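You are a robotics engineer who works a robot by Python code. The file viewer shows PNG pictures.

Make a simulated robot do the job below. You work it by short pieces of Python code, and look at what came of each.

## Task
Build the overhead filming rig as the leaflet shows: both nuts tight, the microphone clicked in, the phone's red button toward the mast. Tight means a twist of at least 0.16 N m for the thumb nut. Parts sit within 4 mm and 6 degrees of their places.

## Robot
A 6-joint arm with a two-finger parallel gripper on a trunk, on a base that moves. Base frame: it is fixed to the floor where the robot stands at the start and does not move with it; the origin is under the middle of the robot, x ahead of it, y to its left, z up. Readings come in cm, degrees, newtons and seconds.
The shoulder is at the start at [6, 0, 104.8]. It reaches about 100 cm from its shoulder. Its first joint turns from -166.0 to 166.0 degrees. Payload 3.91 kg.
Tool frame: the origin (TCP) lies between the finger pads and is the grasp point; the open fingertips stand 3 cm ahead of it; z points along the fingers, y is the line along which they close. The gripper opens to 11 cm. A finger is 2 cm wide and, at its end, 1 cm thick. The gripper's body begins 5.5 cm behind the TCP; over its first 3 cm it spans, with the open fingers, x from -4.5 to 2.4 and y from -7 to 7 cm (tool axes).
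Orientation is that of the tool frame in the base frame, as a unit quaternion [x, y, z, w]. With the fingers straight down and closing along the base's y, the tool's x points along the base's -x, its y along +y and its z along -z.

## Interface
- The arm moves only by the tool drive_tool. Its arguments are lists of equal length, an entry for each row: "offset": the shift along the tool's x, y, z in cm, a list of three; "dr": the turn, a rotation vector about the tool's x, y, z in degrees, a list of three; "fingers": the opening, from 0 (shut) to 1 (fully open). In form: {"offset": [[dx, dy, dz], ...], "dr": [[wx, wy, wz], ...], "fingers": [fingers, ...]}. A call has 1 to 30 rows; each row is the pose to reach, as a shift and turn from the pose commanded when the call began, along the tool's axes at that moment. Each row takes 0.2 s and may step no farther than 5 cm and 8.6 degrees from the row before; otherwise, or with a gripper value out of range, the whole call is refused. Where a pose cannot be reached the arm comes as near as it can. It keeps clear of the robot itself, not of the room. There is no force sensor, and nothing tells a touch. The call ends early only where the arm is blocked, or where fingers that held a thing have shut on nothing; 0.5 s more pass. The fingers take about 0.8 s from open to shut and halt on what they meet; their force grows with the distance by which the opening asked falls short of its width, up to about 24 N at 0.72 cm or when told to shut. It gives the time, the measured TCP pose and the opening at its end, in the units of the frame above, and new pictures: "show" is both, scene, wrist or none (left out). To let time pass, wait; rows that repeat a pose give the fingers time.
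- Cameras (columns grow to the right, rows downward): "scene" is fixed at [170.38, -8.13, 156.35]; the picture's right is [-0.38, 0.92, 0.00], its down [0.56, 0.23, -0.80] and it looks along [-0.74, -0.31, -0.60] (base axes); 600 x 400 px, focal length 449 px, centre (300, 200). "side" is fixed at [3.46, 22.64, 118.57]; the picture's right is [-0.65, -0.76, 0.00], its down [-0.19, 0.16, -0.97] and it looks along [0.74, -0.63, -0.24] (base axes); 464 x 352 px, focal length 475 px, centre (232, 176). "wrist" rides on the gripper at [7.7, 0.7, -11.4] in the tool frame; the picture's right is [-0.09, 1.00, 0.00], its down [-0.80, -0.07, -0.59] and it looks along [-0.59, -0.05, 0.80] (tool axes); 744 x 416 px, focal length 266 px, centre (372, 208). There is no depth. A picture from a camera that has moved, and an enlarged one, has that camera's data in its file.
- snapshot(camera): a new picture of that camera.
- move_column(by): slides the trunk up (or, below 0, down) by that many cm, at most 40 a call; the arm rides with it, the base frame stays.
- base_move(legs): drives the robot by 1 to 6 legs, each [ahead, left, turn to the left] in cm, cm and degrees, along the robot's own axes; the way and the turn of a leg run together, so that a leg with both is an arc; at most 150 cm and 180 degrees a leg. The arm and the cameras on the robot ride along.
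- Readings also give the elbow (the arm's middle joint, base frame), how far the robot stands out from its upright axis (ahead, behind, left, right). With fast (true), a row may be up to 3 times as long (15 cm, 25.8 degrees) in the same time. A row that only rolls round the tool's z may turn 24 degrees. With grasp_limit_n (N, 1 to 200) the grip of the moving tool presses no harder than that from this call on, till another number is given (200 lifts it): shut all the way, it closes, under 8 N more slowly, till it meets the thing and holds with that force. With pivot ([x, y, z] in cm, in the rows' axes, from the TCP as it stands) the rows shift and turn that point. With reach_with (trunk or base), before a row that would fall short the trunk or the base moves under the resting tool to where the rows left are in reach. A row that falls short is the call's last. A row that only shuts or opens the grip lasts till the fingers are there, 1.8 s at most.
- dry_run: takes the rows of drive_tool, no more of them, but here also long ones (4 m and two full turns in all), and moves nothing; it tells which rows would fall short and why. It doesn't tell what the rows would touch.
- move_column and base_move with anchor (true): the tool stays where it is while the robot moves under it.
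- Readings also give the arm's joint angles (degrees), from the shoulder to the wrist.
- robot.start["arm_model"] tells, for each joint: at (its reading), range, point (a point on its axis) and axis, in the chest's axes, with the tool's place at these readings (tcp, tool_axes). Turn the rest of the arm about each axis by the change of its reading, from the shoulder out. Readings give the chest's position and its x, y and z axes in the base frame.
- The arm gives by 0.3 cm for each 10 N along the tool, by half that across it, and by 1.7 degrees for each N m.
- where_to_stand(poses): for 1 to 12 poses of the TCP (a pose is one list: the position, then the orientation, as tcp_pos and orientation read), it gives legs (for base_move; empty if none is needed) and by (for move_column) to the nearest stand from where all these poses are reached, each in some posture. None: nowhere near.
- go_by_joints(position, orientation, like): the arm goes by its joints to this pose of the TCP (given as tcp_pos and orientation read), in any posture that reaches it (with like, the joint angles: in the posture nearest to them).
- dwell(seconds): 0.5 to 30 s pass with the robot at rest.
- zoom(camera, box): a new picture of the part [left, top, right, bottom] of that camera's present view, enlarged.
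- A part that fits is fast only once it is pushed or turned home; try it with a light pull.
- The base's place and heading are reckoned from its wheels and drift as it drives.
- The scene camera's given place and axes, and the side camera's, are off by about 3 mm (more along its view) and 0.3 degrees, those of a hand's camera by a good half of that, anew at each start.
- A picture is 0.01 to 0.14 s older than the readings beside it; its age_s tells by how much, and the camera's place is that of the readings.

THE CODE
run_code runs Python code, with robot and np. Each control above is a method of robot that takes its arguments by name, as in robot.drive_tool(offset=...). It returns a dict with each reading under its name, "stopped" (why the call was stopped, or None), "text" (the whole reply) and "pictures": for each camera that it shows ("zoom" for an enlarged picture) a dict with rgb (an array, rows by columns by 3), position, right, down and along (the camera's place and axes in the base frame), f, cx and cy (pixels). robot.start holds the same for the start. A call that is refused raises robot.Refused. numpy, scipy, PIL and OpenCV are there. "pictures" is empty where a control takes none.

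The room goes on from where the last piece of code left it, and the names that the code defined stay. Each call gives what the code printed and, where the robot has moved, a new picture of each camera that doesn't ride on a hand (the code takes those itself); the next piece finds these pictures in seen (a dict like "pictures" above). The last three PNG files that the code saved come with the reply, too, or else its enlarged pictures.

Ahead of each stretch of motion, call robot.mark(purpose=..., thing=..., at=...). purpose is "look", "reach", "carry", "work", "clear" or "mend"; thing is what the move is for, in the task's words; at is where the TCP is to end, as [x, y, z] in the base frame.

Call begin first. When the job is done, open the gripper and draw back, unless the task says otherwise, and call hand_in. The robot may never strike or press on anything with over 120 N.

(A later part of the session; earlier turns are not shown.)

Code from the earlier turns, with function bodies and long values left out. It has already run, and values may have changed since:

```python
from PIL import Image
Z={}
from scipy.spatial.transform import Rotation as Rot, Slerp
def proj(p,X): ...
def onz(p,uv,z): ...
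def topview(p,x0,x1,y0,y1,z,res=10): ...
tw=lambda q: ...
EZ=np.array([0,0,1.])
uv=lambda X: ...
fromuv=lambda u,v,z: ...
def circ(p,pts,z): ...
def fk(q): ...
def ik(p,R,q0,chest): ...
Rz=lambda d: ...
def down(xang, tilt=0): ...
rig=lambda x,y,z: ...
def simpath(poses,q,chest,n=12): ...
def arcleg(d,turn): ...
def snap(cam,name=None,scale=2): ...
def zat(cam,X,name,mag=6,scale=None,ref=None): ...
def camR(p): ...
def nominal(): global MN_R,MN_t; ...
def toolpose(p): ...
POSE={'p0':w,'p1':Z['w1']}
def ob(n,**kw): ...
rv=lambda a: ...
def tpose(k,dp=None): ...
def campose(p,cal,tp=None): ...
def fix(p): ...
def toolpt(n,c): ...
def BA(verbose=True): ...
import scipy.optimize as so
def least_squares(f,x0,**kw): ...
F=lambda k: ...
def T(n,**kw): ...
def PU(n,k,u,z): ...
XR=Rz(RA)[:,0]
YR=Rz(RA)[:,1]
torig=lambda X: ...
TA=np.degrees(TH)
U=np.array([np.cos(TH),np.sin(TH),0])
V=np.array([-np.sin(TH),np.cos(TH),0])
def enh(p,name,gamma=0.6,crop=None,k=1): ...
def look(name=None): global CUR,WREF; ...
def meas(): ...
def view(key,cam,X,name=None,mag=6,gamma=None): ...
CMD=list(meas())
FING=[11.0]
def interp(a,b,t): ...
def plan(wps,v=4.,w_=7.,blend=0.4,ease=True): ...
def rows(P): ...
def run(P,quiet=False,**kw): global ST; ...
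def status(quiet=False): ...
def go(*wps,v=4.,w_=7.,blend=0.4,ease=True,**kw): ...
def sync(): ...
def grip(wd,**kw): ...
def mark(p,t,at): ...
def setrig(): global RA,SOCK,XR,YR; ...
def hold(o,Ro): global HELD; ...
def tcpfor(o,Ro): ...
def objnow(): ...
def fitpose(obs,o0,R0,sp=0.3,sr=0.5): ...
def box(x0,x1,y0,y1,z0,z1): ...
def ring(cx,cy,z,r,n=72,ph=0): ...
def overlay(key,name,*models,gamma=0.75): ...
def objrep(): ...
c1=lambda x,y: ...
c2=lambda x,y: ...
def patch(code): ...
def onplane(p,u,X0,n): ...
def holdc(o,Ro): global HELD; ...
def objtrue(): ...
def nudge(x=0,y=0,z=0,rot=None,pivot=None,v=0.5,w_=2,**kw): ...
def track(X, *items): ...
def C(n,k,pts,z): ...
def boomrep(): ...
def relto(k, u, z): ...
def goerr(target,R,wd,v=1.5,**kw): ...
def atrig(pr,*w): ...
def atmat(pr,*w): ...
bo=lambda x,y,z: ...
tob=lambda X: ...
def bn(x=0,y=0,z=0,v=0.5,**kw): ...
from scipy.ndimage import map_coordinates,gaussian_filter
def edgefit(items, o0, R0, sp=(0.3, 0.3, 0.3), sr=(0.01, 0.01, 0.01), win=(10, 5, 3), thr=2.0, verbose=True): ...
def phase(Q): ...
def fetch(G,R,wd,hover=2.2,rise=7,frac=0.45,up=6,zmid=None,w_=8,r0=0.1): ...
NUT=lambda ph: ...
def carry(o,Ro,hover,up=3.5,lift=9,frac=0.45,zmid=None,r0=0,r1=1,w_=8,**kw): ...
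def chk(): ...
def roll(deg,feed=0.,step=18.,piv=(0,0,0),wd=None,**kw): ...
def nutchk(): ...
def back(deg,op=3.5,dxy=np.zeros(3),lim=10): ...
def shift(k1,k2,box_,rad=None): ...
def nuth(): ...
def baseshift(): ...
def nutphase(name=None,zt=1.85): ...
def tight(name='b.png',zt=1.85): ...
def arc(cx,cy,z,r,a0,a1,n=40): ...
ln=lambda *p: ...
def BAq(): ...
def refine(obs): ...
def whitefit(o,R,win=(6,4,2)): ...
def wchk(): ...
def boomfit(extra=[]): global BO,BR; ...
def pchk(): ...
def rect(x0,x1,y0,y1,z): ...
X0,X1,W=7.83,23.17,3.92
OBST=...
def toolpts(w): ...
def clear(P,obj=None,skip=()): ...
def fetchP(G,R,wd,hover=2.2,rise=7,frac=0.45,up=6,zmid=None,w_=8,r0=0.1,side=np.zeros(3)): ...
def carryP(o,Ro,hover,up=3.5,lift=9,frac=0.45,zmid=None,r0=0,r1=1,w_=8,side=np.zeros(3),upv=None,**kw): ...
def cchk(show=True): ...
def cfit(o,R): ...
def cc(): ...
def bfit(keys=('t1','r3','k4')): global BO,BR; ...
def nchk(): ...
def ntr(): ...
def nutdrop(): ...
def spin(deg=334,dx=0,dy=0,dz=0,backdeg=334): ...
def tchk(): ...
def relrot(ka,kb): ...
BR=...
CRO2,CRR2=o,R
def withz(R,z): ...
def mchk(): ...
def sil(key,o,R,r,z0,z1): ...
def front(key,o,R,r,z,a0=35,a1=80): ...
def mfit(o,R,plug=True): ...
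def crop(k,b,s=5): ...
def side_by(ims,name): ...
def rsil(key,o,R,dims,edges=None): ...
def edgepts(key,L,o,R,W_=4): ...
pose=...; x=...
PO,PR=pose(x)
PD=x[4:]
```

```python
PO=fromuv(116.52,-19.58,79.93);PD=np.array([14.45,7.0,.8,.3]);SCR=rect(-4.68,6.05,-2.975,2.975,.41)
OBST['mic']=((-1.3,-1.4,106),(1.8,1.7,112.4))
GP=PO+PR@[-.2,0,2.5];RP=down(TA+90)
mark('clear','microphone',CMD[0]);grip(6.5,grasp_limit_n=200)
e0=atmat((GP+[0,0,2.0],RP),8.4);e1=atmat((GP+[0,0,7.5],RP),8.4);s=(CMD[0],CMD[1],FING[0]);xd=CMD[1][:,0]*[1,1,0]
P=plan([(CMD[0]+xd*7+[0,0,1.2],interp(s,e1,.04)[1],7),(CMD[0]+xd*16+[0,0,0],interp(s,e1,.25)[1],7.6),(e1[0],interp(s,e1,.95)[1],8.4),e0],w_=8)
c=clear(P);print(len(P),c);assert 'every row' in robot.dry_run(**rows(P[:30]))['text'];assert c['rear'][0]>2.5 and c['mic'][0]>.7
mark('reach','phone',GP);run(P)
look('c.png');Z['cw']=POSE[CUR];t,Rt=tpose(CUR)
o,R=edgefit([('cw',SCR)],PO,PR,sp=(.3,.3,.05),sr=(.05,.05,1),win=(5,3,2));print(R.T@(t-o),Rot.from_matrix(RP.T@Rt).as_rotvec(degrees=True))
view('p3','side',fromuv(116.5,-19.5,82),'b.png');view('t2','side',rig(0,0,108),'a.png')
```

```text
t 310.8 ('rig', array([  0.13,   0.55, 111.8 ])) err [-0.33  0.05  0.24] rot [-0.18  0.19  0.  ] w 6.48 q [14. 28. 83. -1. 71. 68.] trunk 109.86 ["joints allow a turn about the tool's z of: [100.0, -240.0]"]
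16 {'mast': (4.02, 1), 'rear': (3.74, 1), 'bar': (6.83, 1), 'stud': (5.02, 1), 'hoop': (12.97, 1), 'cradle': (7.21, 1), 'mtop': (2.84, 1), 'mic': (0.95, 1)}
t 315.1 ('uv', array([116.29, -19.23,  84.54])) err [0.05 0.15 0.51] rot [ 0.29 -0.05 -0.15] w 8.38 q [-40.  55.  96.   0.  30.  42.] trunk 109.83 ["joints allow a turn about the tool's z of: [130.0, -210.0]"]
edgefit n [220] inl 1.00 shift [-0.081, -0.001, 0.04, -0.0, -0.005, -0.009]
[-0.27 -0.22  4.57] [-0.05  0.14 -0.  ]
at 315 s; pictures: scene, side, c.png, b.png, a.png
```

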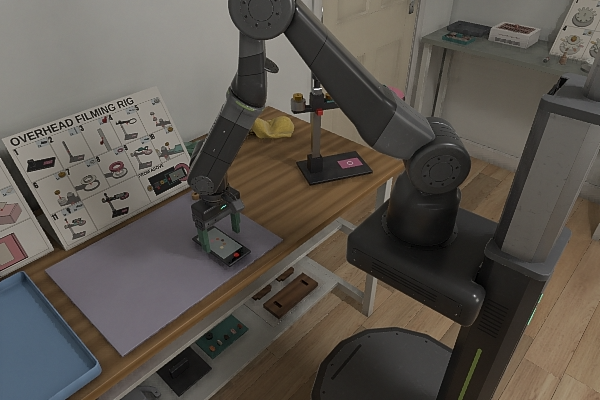

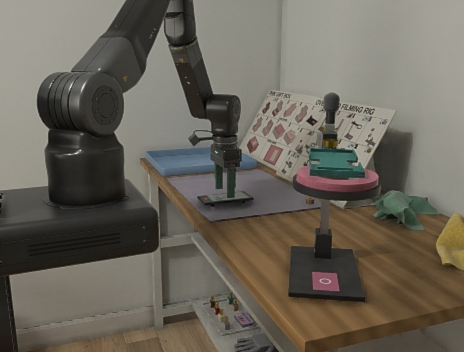

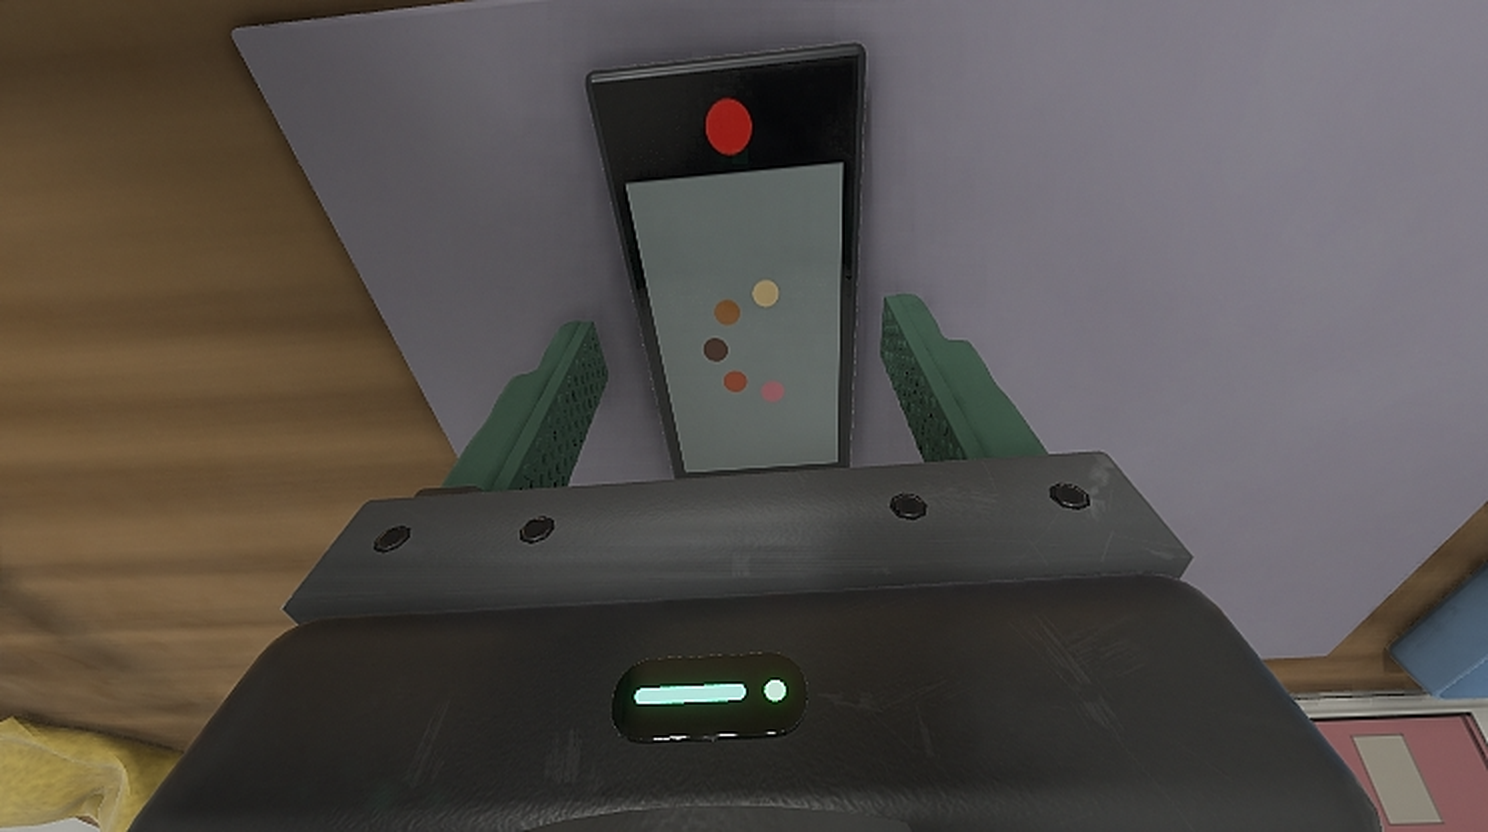

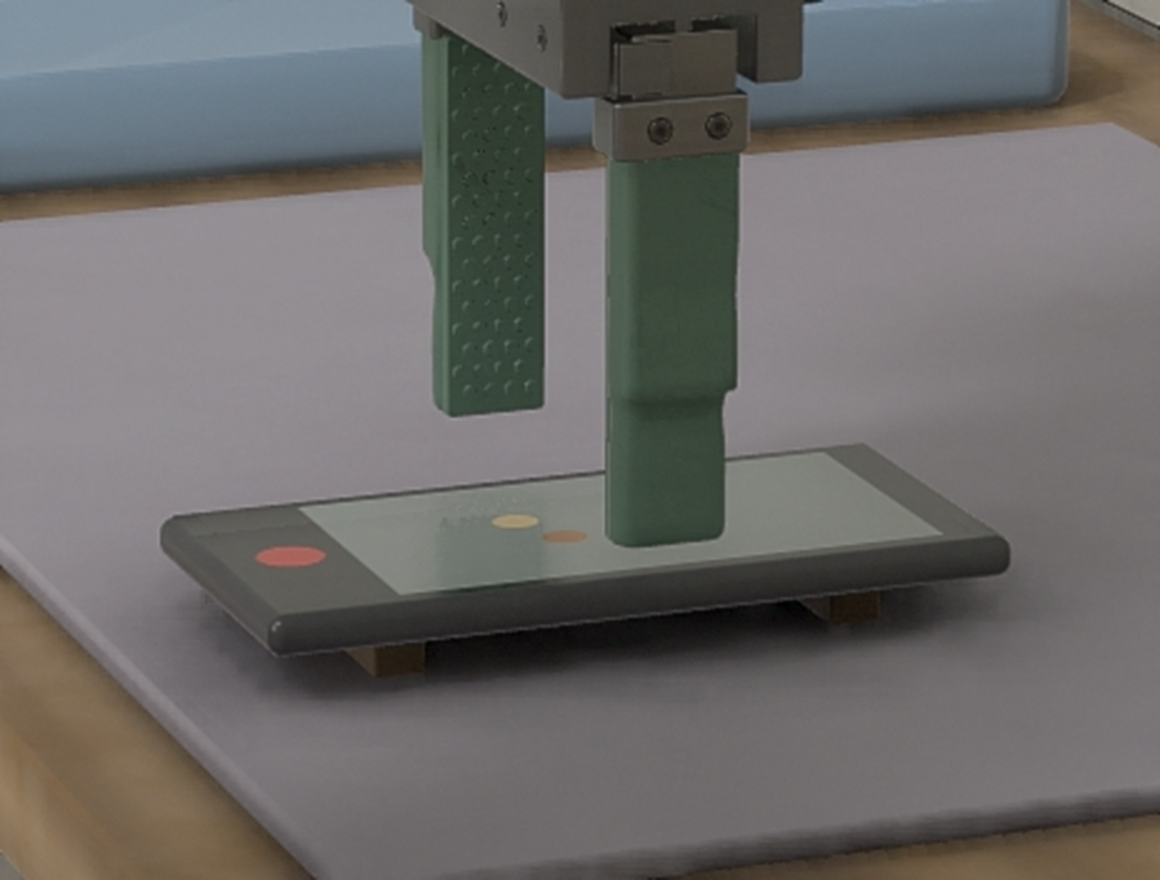

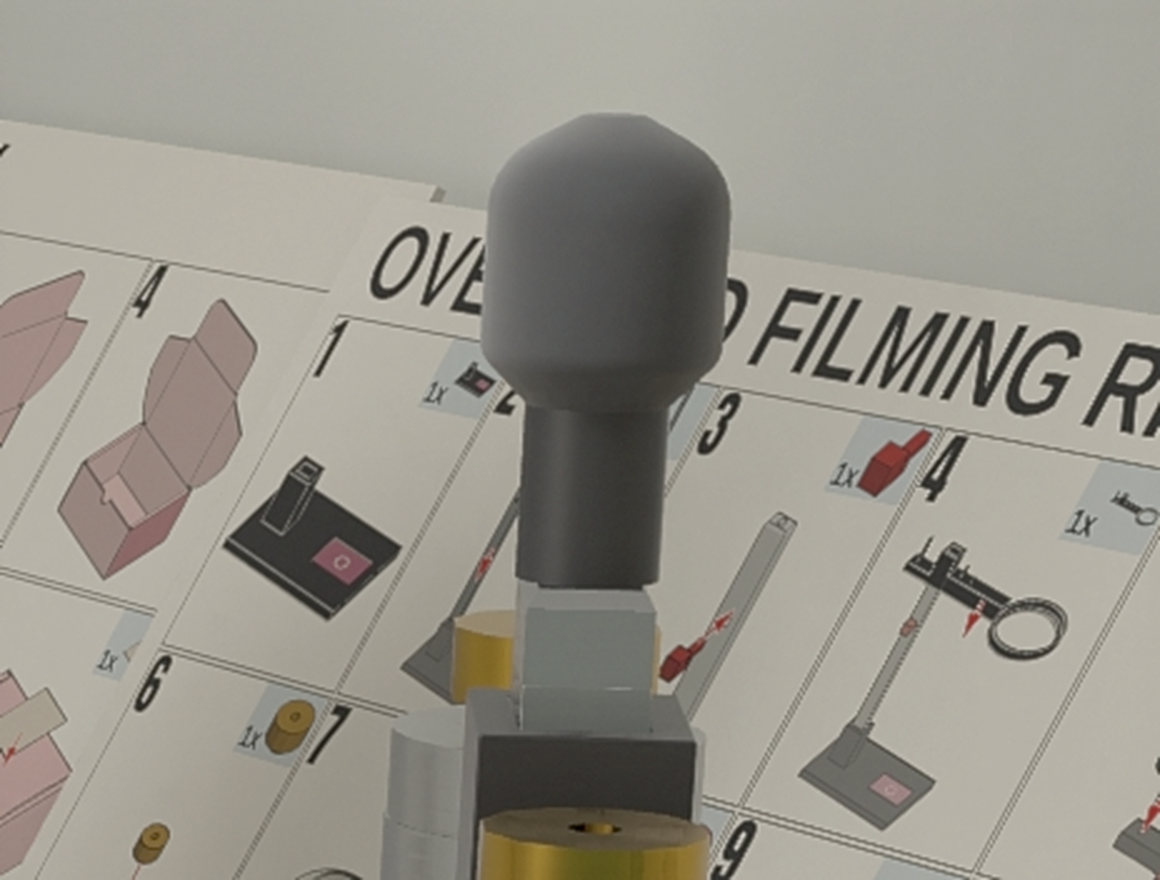

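```python
for u in[(725,55),(765,470)]: print(R.T@(onplane(F('cw'),u,o+[0,0,.05],EZ)-o))
go((CMD[0]+PR@[.05,.15,-2.0],CMD[1],8.1),v=1.2)
grip(0)
look('c.png');Z['cw']=POSE[CUR];t,Rt=tpose(CUR);view('pw','wrist',PO+PR@[-1.5,0,0],None,mag=1.5)
o,R=edgefit([('pw',rect(-4.68,4.5,-2.975,2.975,.41)[0:1]),],PO,PR,sp=(.3,.3,.2),sr=(.1,.1,1),win=(8,3,2));print(R.T@(t-o),Rot.from_matrix(R.T@Rt@np.diag([-1,1,-1.])).as_rotvec(degrees=True))
view('p4','side',fromuv(116.5,-19.5,82),'b.png');overlay('pw','c.png',(SCR,o,R));print(shift('p3','p4',(150,500,400,660),30))
```

```text
[-7.33  0.07  0.05]
[6.54 0.14 0.05]
t 316.3 ('uv', array([116.6 , -19.34,  82.57])) err [0.21 0.09 0.54] rot [ 0.2  -0.06 -0.05] w 8.06 q [-40.  57.  95.   0.  28.  42.] trunk 109.83 ["joints allow a turn about the tool's z of: [130.0, -210.0]"]
t 317.4 ('uv', array([116.71, -19.29,  82.52])) err [0.32 0.14 0.49] rot [ 0.17  0.03 -0.04] w 7.04 q [-40.  57.  95.   0.  28.  42.] trunk 109.82 ["joints allow a turn about the tool's z of: [130.0, -210.0]"]
edgefit n [200] inl 0.92 shift [-0.06, 0.193, 0.087, 0.002, -0.037, 0.058]
[-0.23 -0.    2.5 ] [-0.03  0.06  0.11]
(array([-2.56, -2.04]), 1.0)
at 317 s; pictures: scene, side, b.png, c.png
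```

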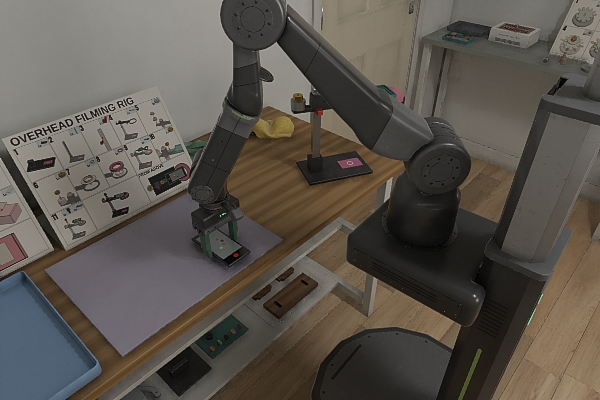

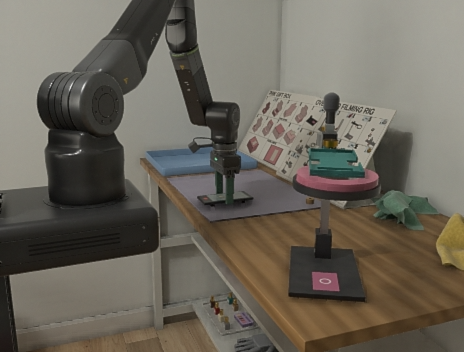

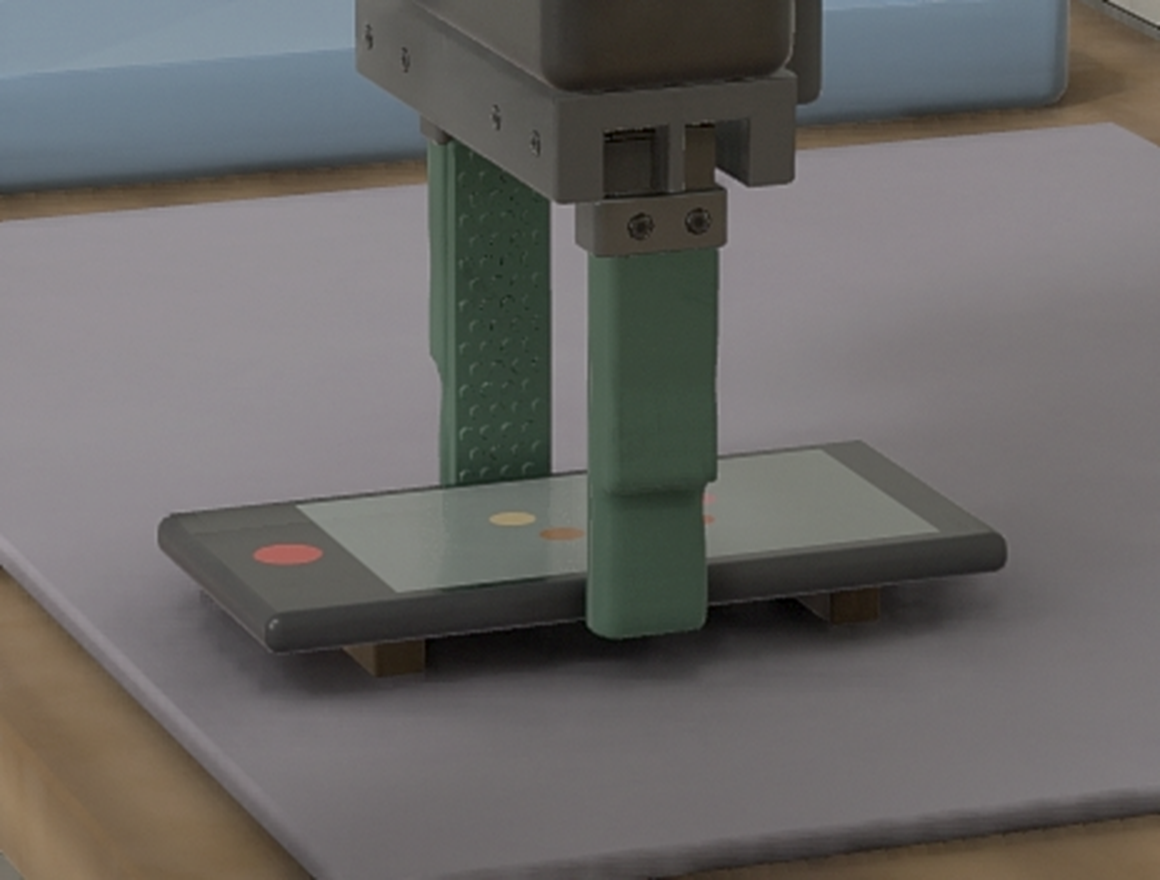

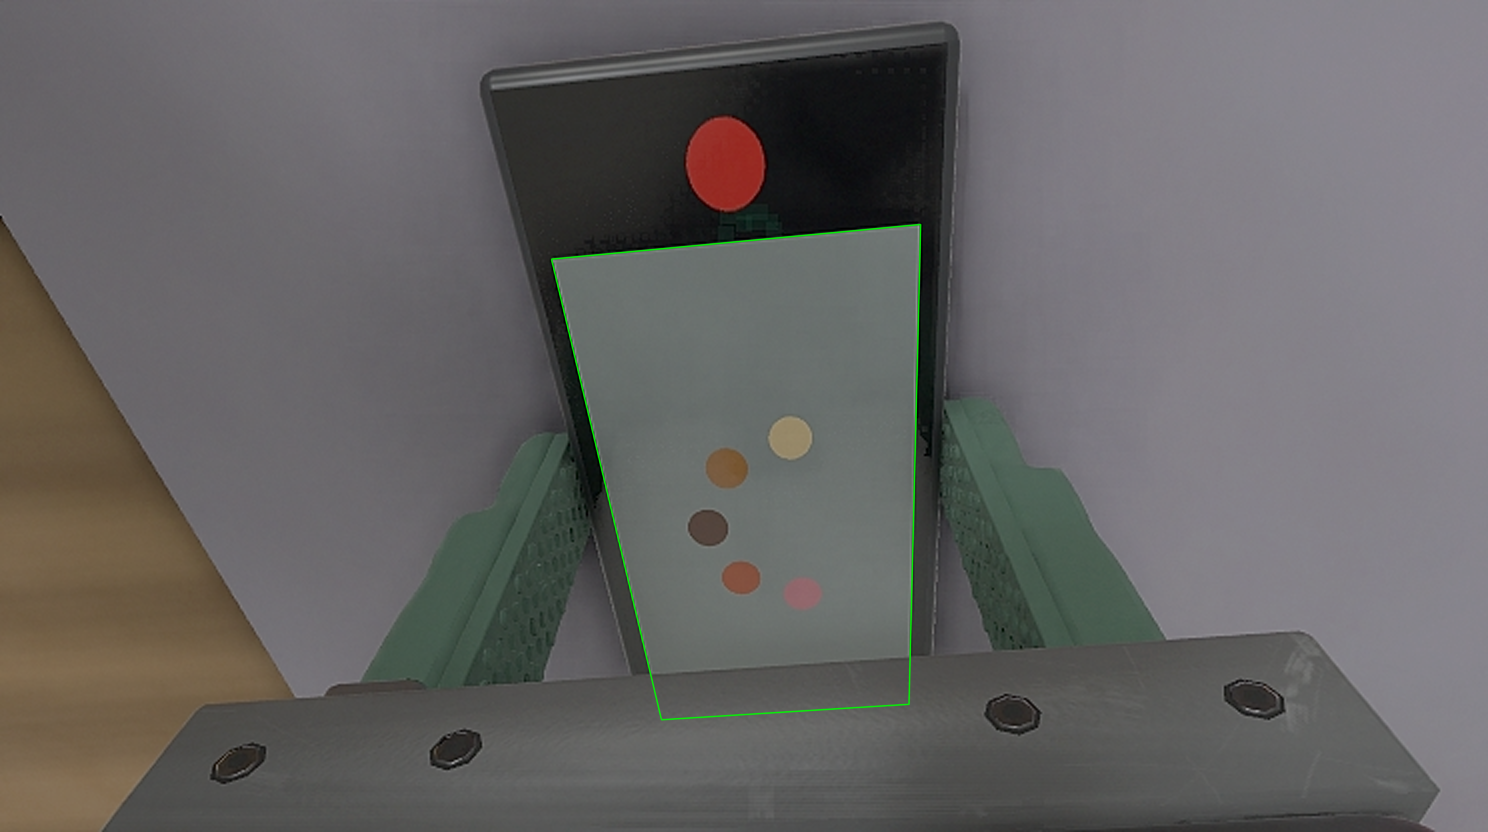

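```python
print(R.T@(onplane(F('pw'),(715,46),o,EZ)-o))
o=o+R@[-.04,0,0];SCR=rect(-4.64,6.09,-2.98,2.98,.41);PD=np.array([14.5,7.1,.8,.3])
HELD=(Rt.T@(o-t),Rt.T@R);print(HELD[0])
PP=np.array([(x,y,z) for x in np.linspace(-7.25,7.25,9) for y in(-3.55,0,3.55) for z in(-.4,.4)])
PT=CRO2+CRR2@[15.5,0,.8]
P=carryP(PT,CRR2,1.7,up=3.2,lift=8,frac=.55,zmid=108,side=-4*YR,upv=-.5*YR)
c=clear(P[:-2],PP);print(len(P),c,clear(P,PP));assert 'every row' in robot.dry_run(**rows(P[:30]))['text']
assert min(v[0] for v in c.values())>1.8
mark('carry','phone',tcpfor(PT,CRR2)[0]);run(P)
def phchk():
    look();view('pw','wrist',objtrue()[0]-1.5*XR,'c.png',mag=1.5);view('t1','scene',rig(13,0,103),'a.png');view('t2','side',rig(14,0,103),'b.png');view('r3','side',rig(21,0,101),None,4.5)
    o,R=objtrue();print('arm',CRR2.T@(o-PT),Rot.from_matrix(CRR2.T@R).as_rotvec(degrees=True));return o,R
o,R=phchk()
```

```text
[-7.29  0.01  0.  ]
[-0.2  0.   2.5]
20 {'mast': (2.12, 17), 'rear': (3.22, 13), 'bar': (3.83, 15), 'stud': (2.11, 15), 'hoop': (4.43, 16), 'cradle': (2.87, 15), 'mtop': (1.67, 17), 'mic': (1.08, 17)} {'mast': (2.12, 17), 'rear': (3.22, 13), 'bar': (1.52, 20), 'stud': (1.66, 20), 'hoop': (1.87, 20), 'cradle': (0.57, 20), 'mtop': (1.67, 17), 'mic': (1.08, 17)}
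Traceback (most recent call last):
  File "code136", line 8, in <module>
    assert min(v[0] for v in c.values())>1.8
           ^^^^^^^^^^^^^^^^^^^^^^^^^^^^^^^^^
AssertionError
at 317 s; pictures: scene, side
```

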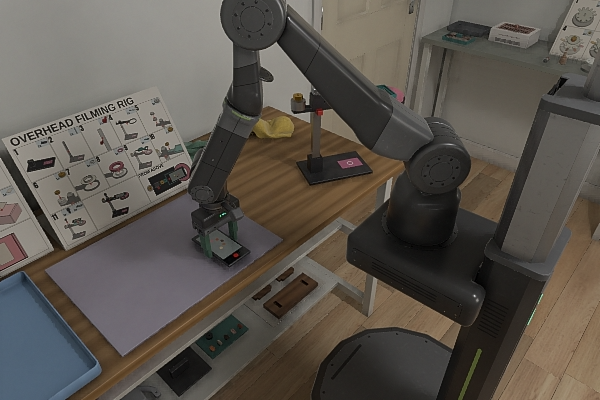

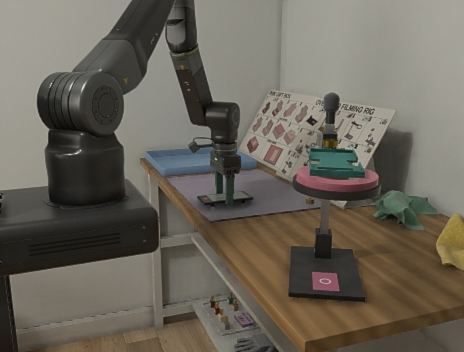

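```python
P=carryP(PT,CRR2,1.7,up=3.0,lift=8,frac=.82,zmid=109,side=-9*YR,upv=-.8*YR)
c=clear(P[:-2],PP);print(len(P),c);assert 'every row' in robot.dry_run(**rows(P[:30]))['text']
assert min(v[0] for v in c.values())>2
mark('carry','phone',tcpfor(PT,CRR2)[0]);run(P)
def phchk():
    look();view('pw','wrist',objtrue()[0]-1.5*XR,'c.png',mag=1.5);view('t1','scene',rig(13,0,103),'a.png');view('t2','side',rig(14,0,103),'b.png');view('r3','side',rig(21,0,101),None,4.5)
    o,R=objtrue();print('arm',CRR2.T@(o-PT),Rot.from_matrix(CRR2.T@R).as_rotvec(degrees=True));return o,R
o,R=phchk()
```

```text
21 {'mast': (3.84, 18), 'rear': (6.42, 17), 'bar': (4.4, 18), 'stud': (2.76, 18), 'hoop': (4.25, 16), 'cradle': (3.19, 17), 'mtop': (4.02, 18), 'mic': (3.51, 18)}
t 322.7 ('rig', array([ 15.59,   0.04, 106.62])) err [-0.17 -0.26  0.12] rot [-0.09  0.2   0.03] w 7.04 q [34. 31. 89.  1. 61. 87.] trunk 109.79 ["joints allow a turn about the tool's z of: [80.0, -260.0]"]
arm [-0.02 -0.04  1.62] [ 0.21  0.05 -0.02]
at 323 s; pictures: scene, side, c.png, a.png, b.png
```

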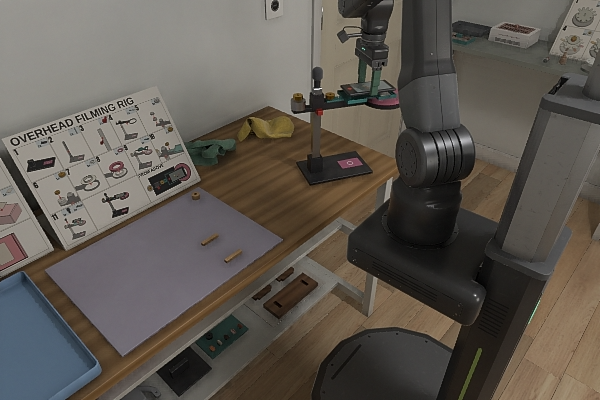

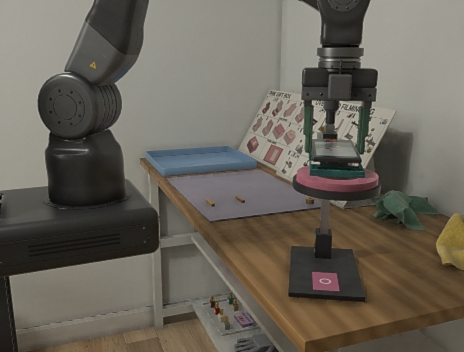

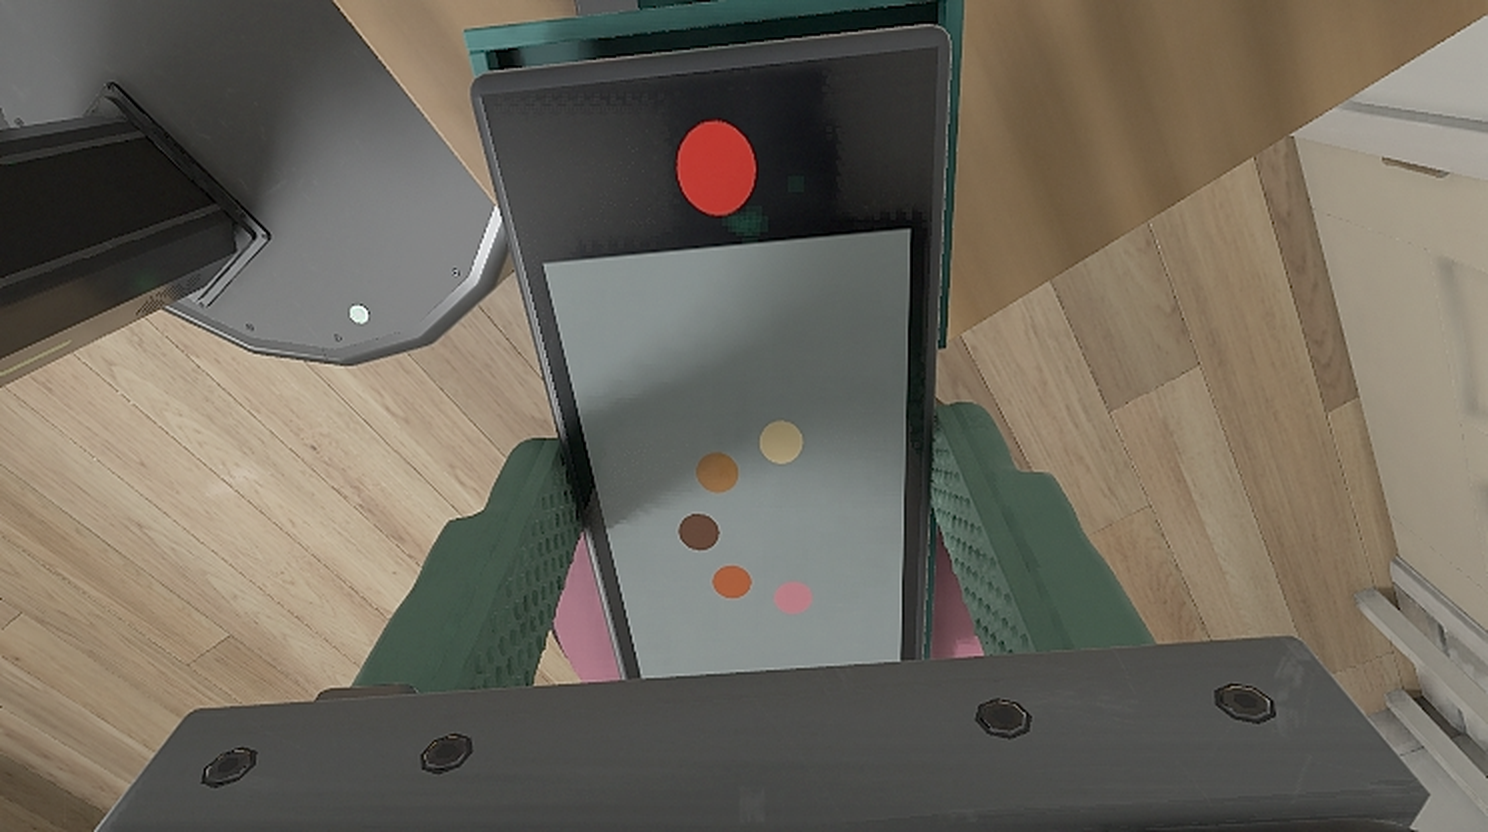

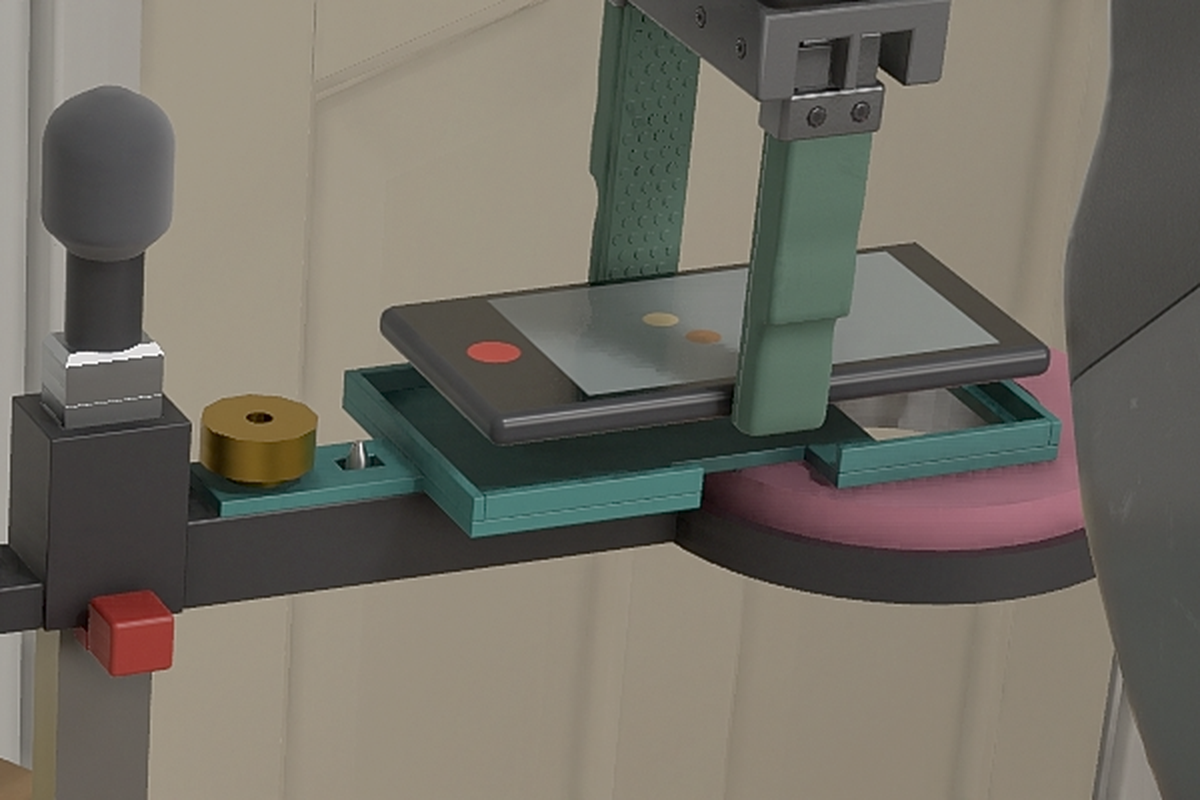

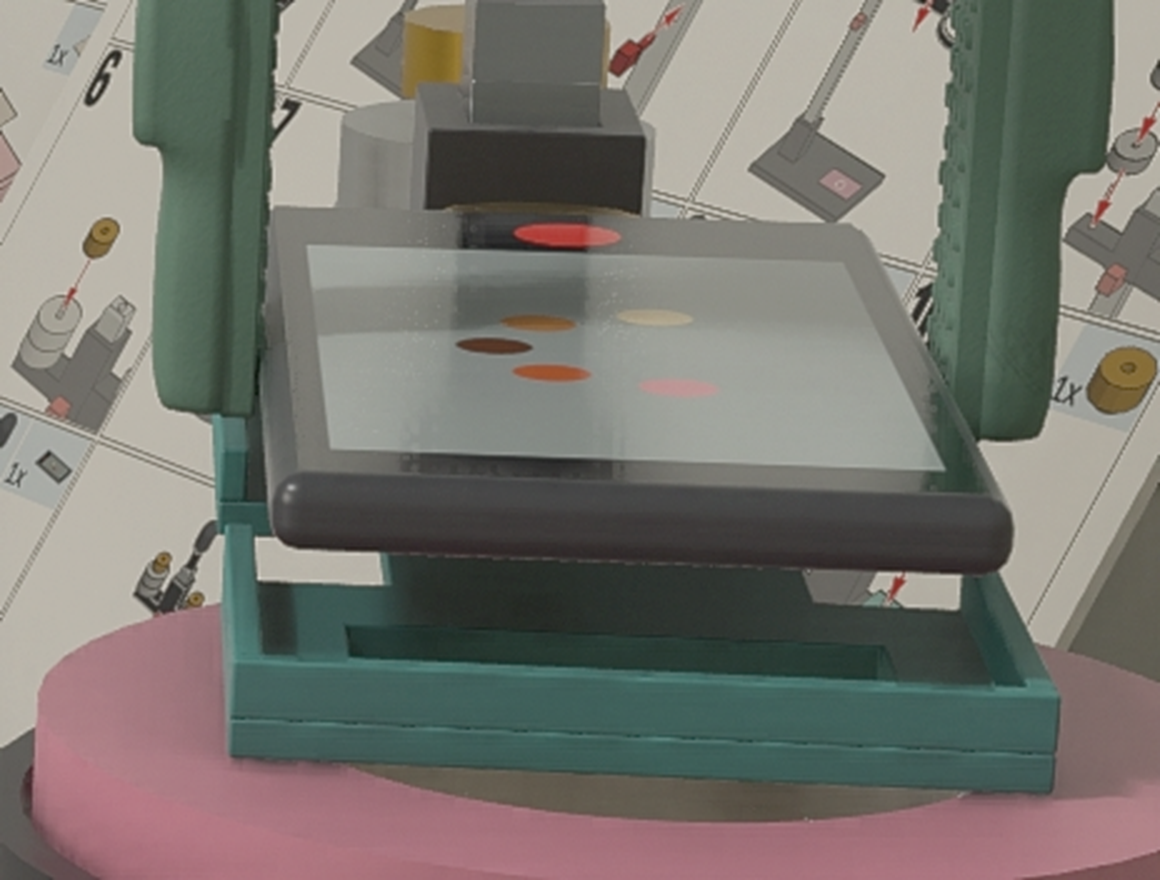

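```python
CF1=ln((9,W,1),(X0,W,1),(X0,W,0),(X0,2,0))+ln((X0,-1.5,0),(X0,-W,0),(13.7,-W,0),(13.7,-W,1))+ln((17.3,-W,0),(X1,-W,0),(X1,-W,1),(X1,-1.5,1))
CF2=ln((18,W,1),(X1,W,1),(X1,W,0),(X1,-W,0),(X1,-W,1))+ln((13.7,-W,0),(13.7,-W,1))
PF1=ln((0.8,2.98,.41),(-4.64,2.98,.41),(-4.64,-2.98,.41),(-1.2,-2.98,.41))+ln((5.3,2.98,.41),(6.09,2.98,.41),(6.09,-2.98,.41),(2,-2.98,.41))
def phfit(o,R):
    global CRO2,CRR2,PT
    c=CRO2+CRR2@[15.5,0,0];sh=lambda L:[l-[15.5,0,0] for l in L]
    c,CRR2=edgefit([('t1',sh(CF1)),('t2',sh(CF2))],c,CRR2,sp=(.2,.2,.2),sr=(.5,.5,.5),win=(5,3,2));CRO2=c-CRR2@[15.5,0,0];PT=c+CRR2@[0,0,.8]
    o,R=edgefit([('t1',PF1+ring(-5.75,0,.42,.6,20)),('t2',SCR)],o,R,sr=(.5,.5,.5),win=(6,3,2))
    e=CRR2.T@(o-PT);r=Rot.from_matrix(CRR2.T@R).as_rotvec(degrees=True);print('phone rel seat',e,r,'cradle',torig(c))
    overlay('t1','a.png',(PF1,o,R),(CF1,CRO2,CRR2));overlay('t2','b.png',(SCR,o,R),(CF2,CRO2,CRR2));return o,R,e,r
o,R,e,r=phfit(o,R)
```

```text
edgefit n [147, 99] inl 0.92 shift [0.0, 0.013, 0.004, -0.048, 0.025, -0.069]
edgefit n [180, 220] inl 1.00 shift [0.125, -0.036, -0.015, -0.051, -0.133, -0.114]
phone rel seat [ 0.1  -0.09  1.6 ] [ 0.2  -0.11 -0.07] cradle [ 15.71   0.06 101.7 ]
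at 323 s; pictures: a.png, b.png
```

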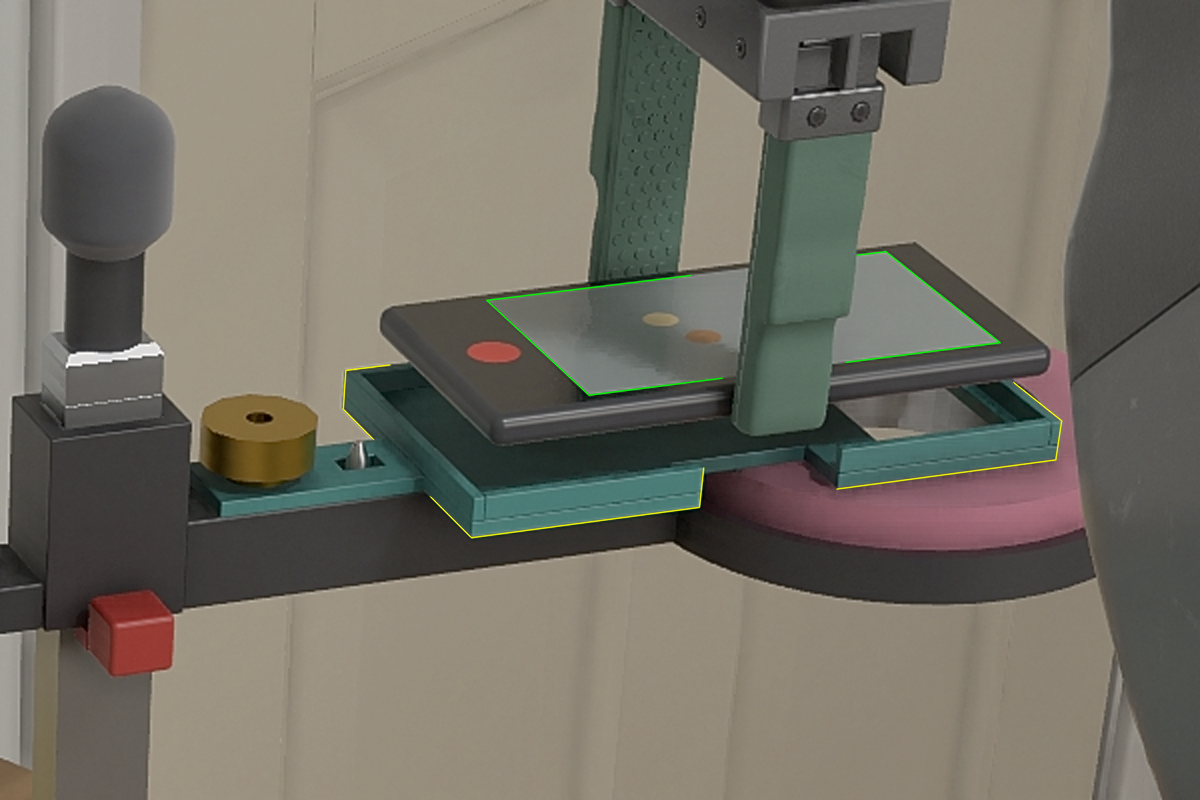

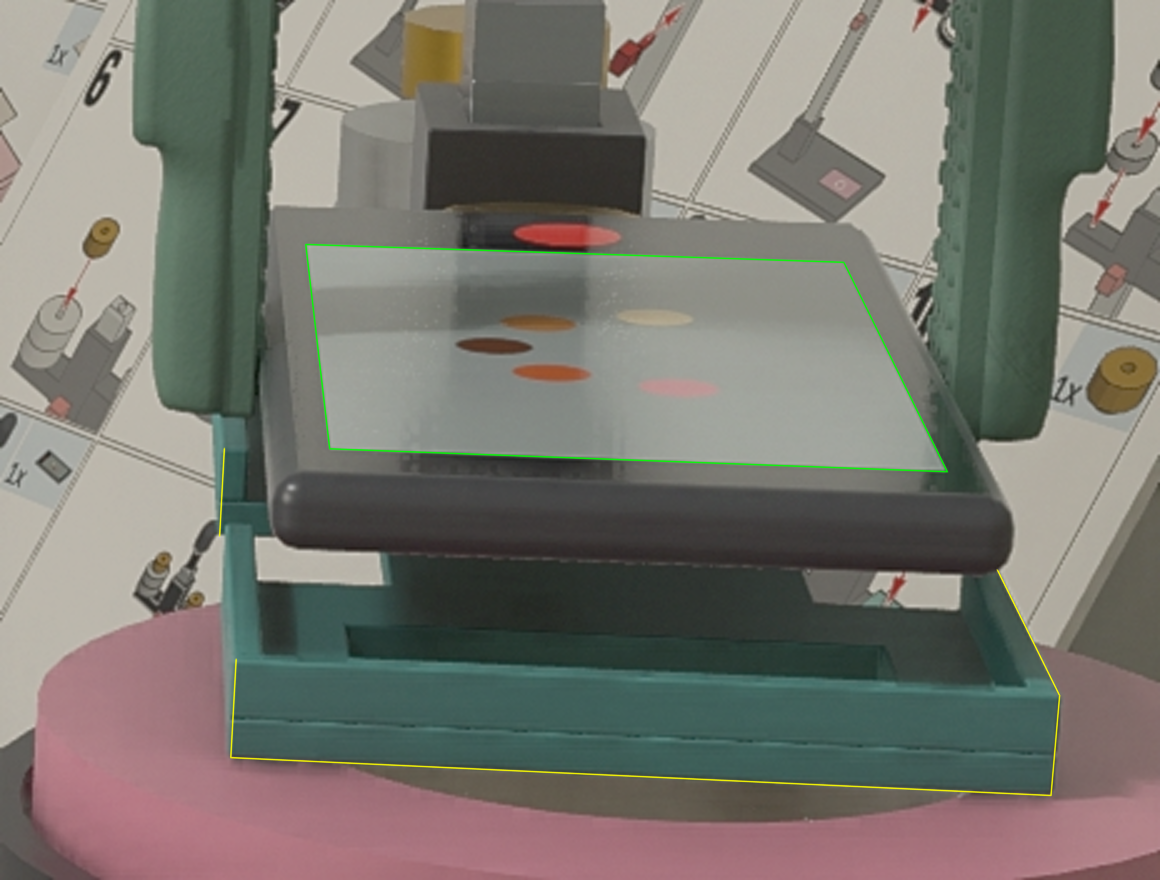

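```python
bn(-.07,.05,-.8,v=.35)
o,R=phchk();o,R,e,r=phfit(o,R)
```

```text
t 324.2 ('rig', array([ 15.55,   0.12, 105.92])) err [-0.12 -0.22  0.22] rot [-0.14  0.2   0.  ] w 7.04 q [34. 31. 89.  1. 60. 87.] trunk 109.79 ["joints allow a turn about the tool's z of: [80.0, -260.0]"]
arm [-0.05  0.03  0.92] [0.2  0.02 0.02]
edgefit n [141, 99] inl 0.91 shift [-0.002, 0.009, -0.003, 0.034, -0.012, -0.066]
edgefit n [185, 220] inl 1.00 shift [0.146, -0.075, -0.054, 0.0, -0.115, -0.118]
phone rel seat [ 0.1  -0.05  0.87] [ 0.17 -0.08 -0.03] cradle [ 15.71   0.07 101.7 ]
at 324 s; pictures: scene, side, c.png, a.png, b.png
```

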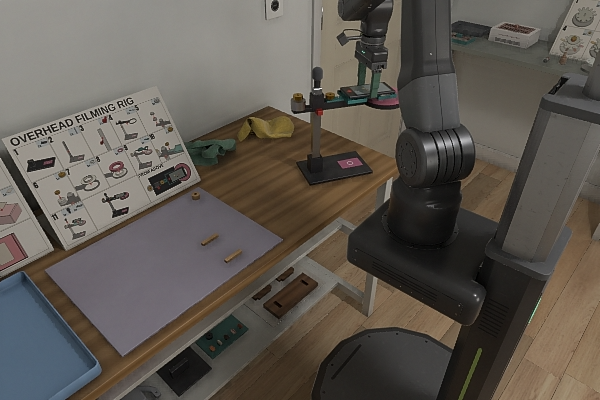

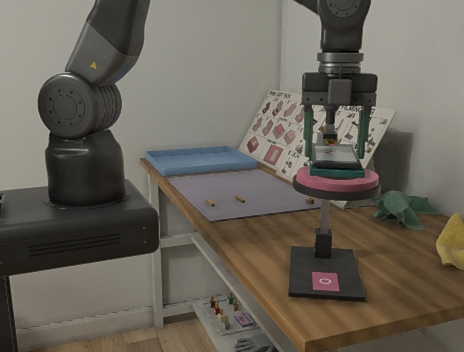

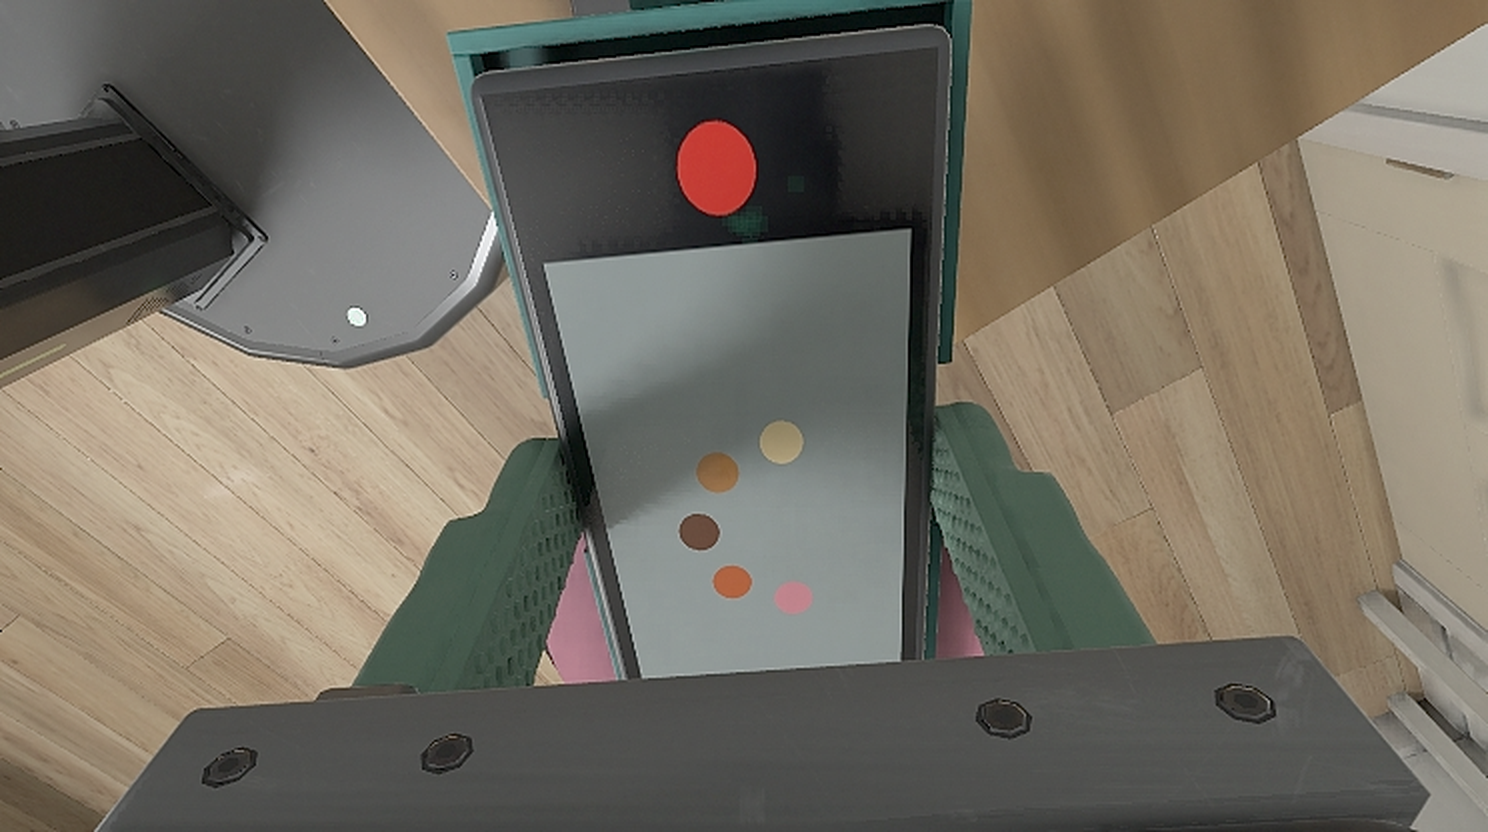

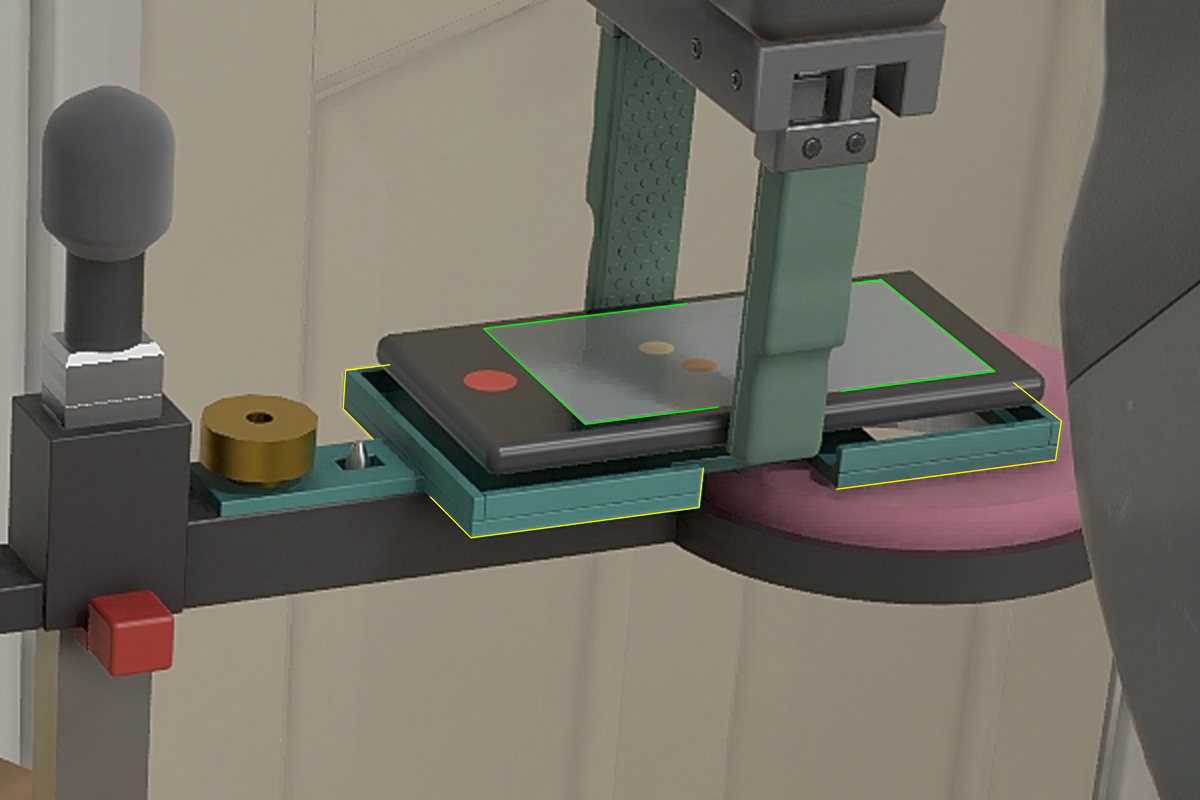

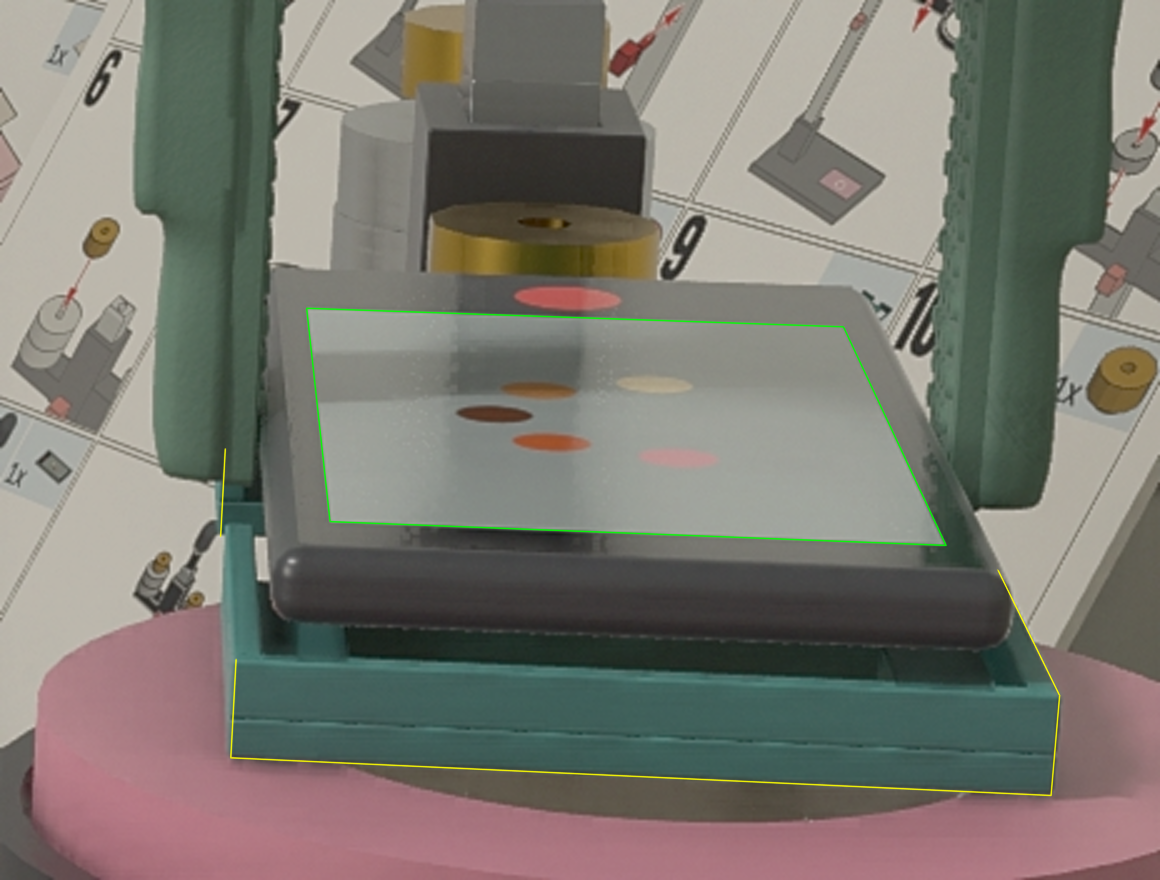

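```python
p0=CMD[0].copy()
go((p0+BR@[-.11,.03,-.12],),(p0+BR@[-.11,.03,-.58],),v=.25)
o,R=phchk();o,R,e,r=phfit(o+BR@[.1,-.04,0],R)
```

```text
t 325.3 ('rig', array([ 15.47,   0.09, 105.53])) err [-0.08 -0.29  0.4 ] rot [-0.03  0.15 -0.12] w 7.04 q [34. 32. 89.  1. 59. 87.] trunk 109.79 ["joints allow a turn about the tool's z of: [80.0, -260.0]"]
arm [-0.11 -0.    0.52] [ 0.29 -0.02 -0.03]
edgefit n [139, 98] inl 0.92 shift [0.007, -0.001, 0.0, 0.004, -0.026, -0.02]
edgefit n [180, 220] inl 1.00 shift [-0.08, 0.091, -0.067, -0.116, -0.074, 0.026]
phone rel seat [-0.1   0.05  0.46] [ 0.17 -0.06  0.01] cradle [ 15.72   0.07 101.7 ]
at 325 s; pictures: scene, side, c.png, a.png, b.png
```

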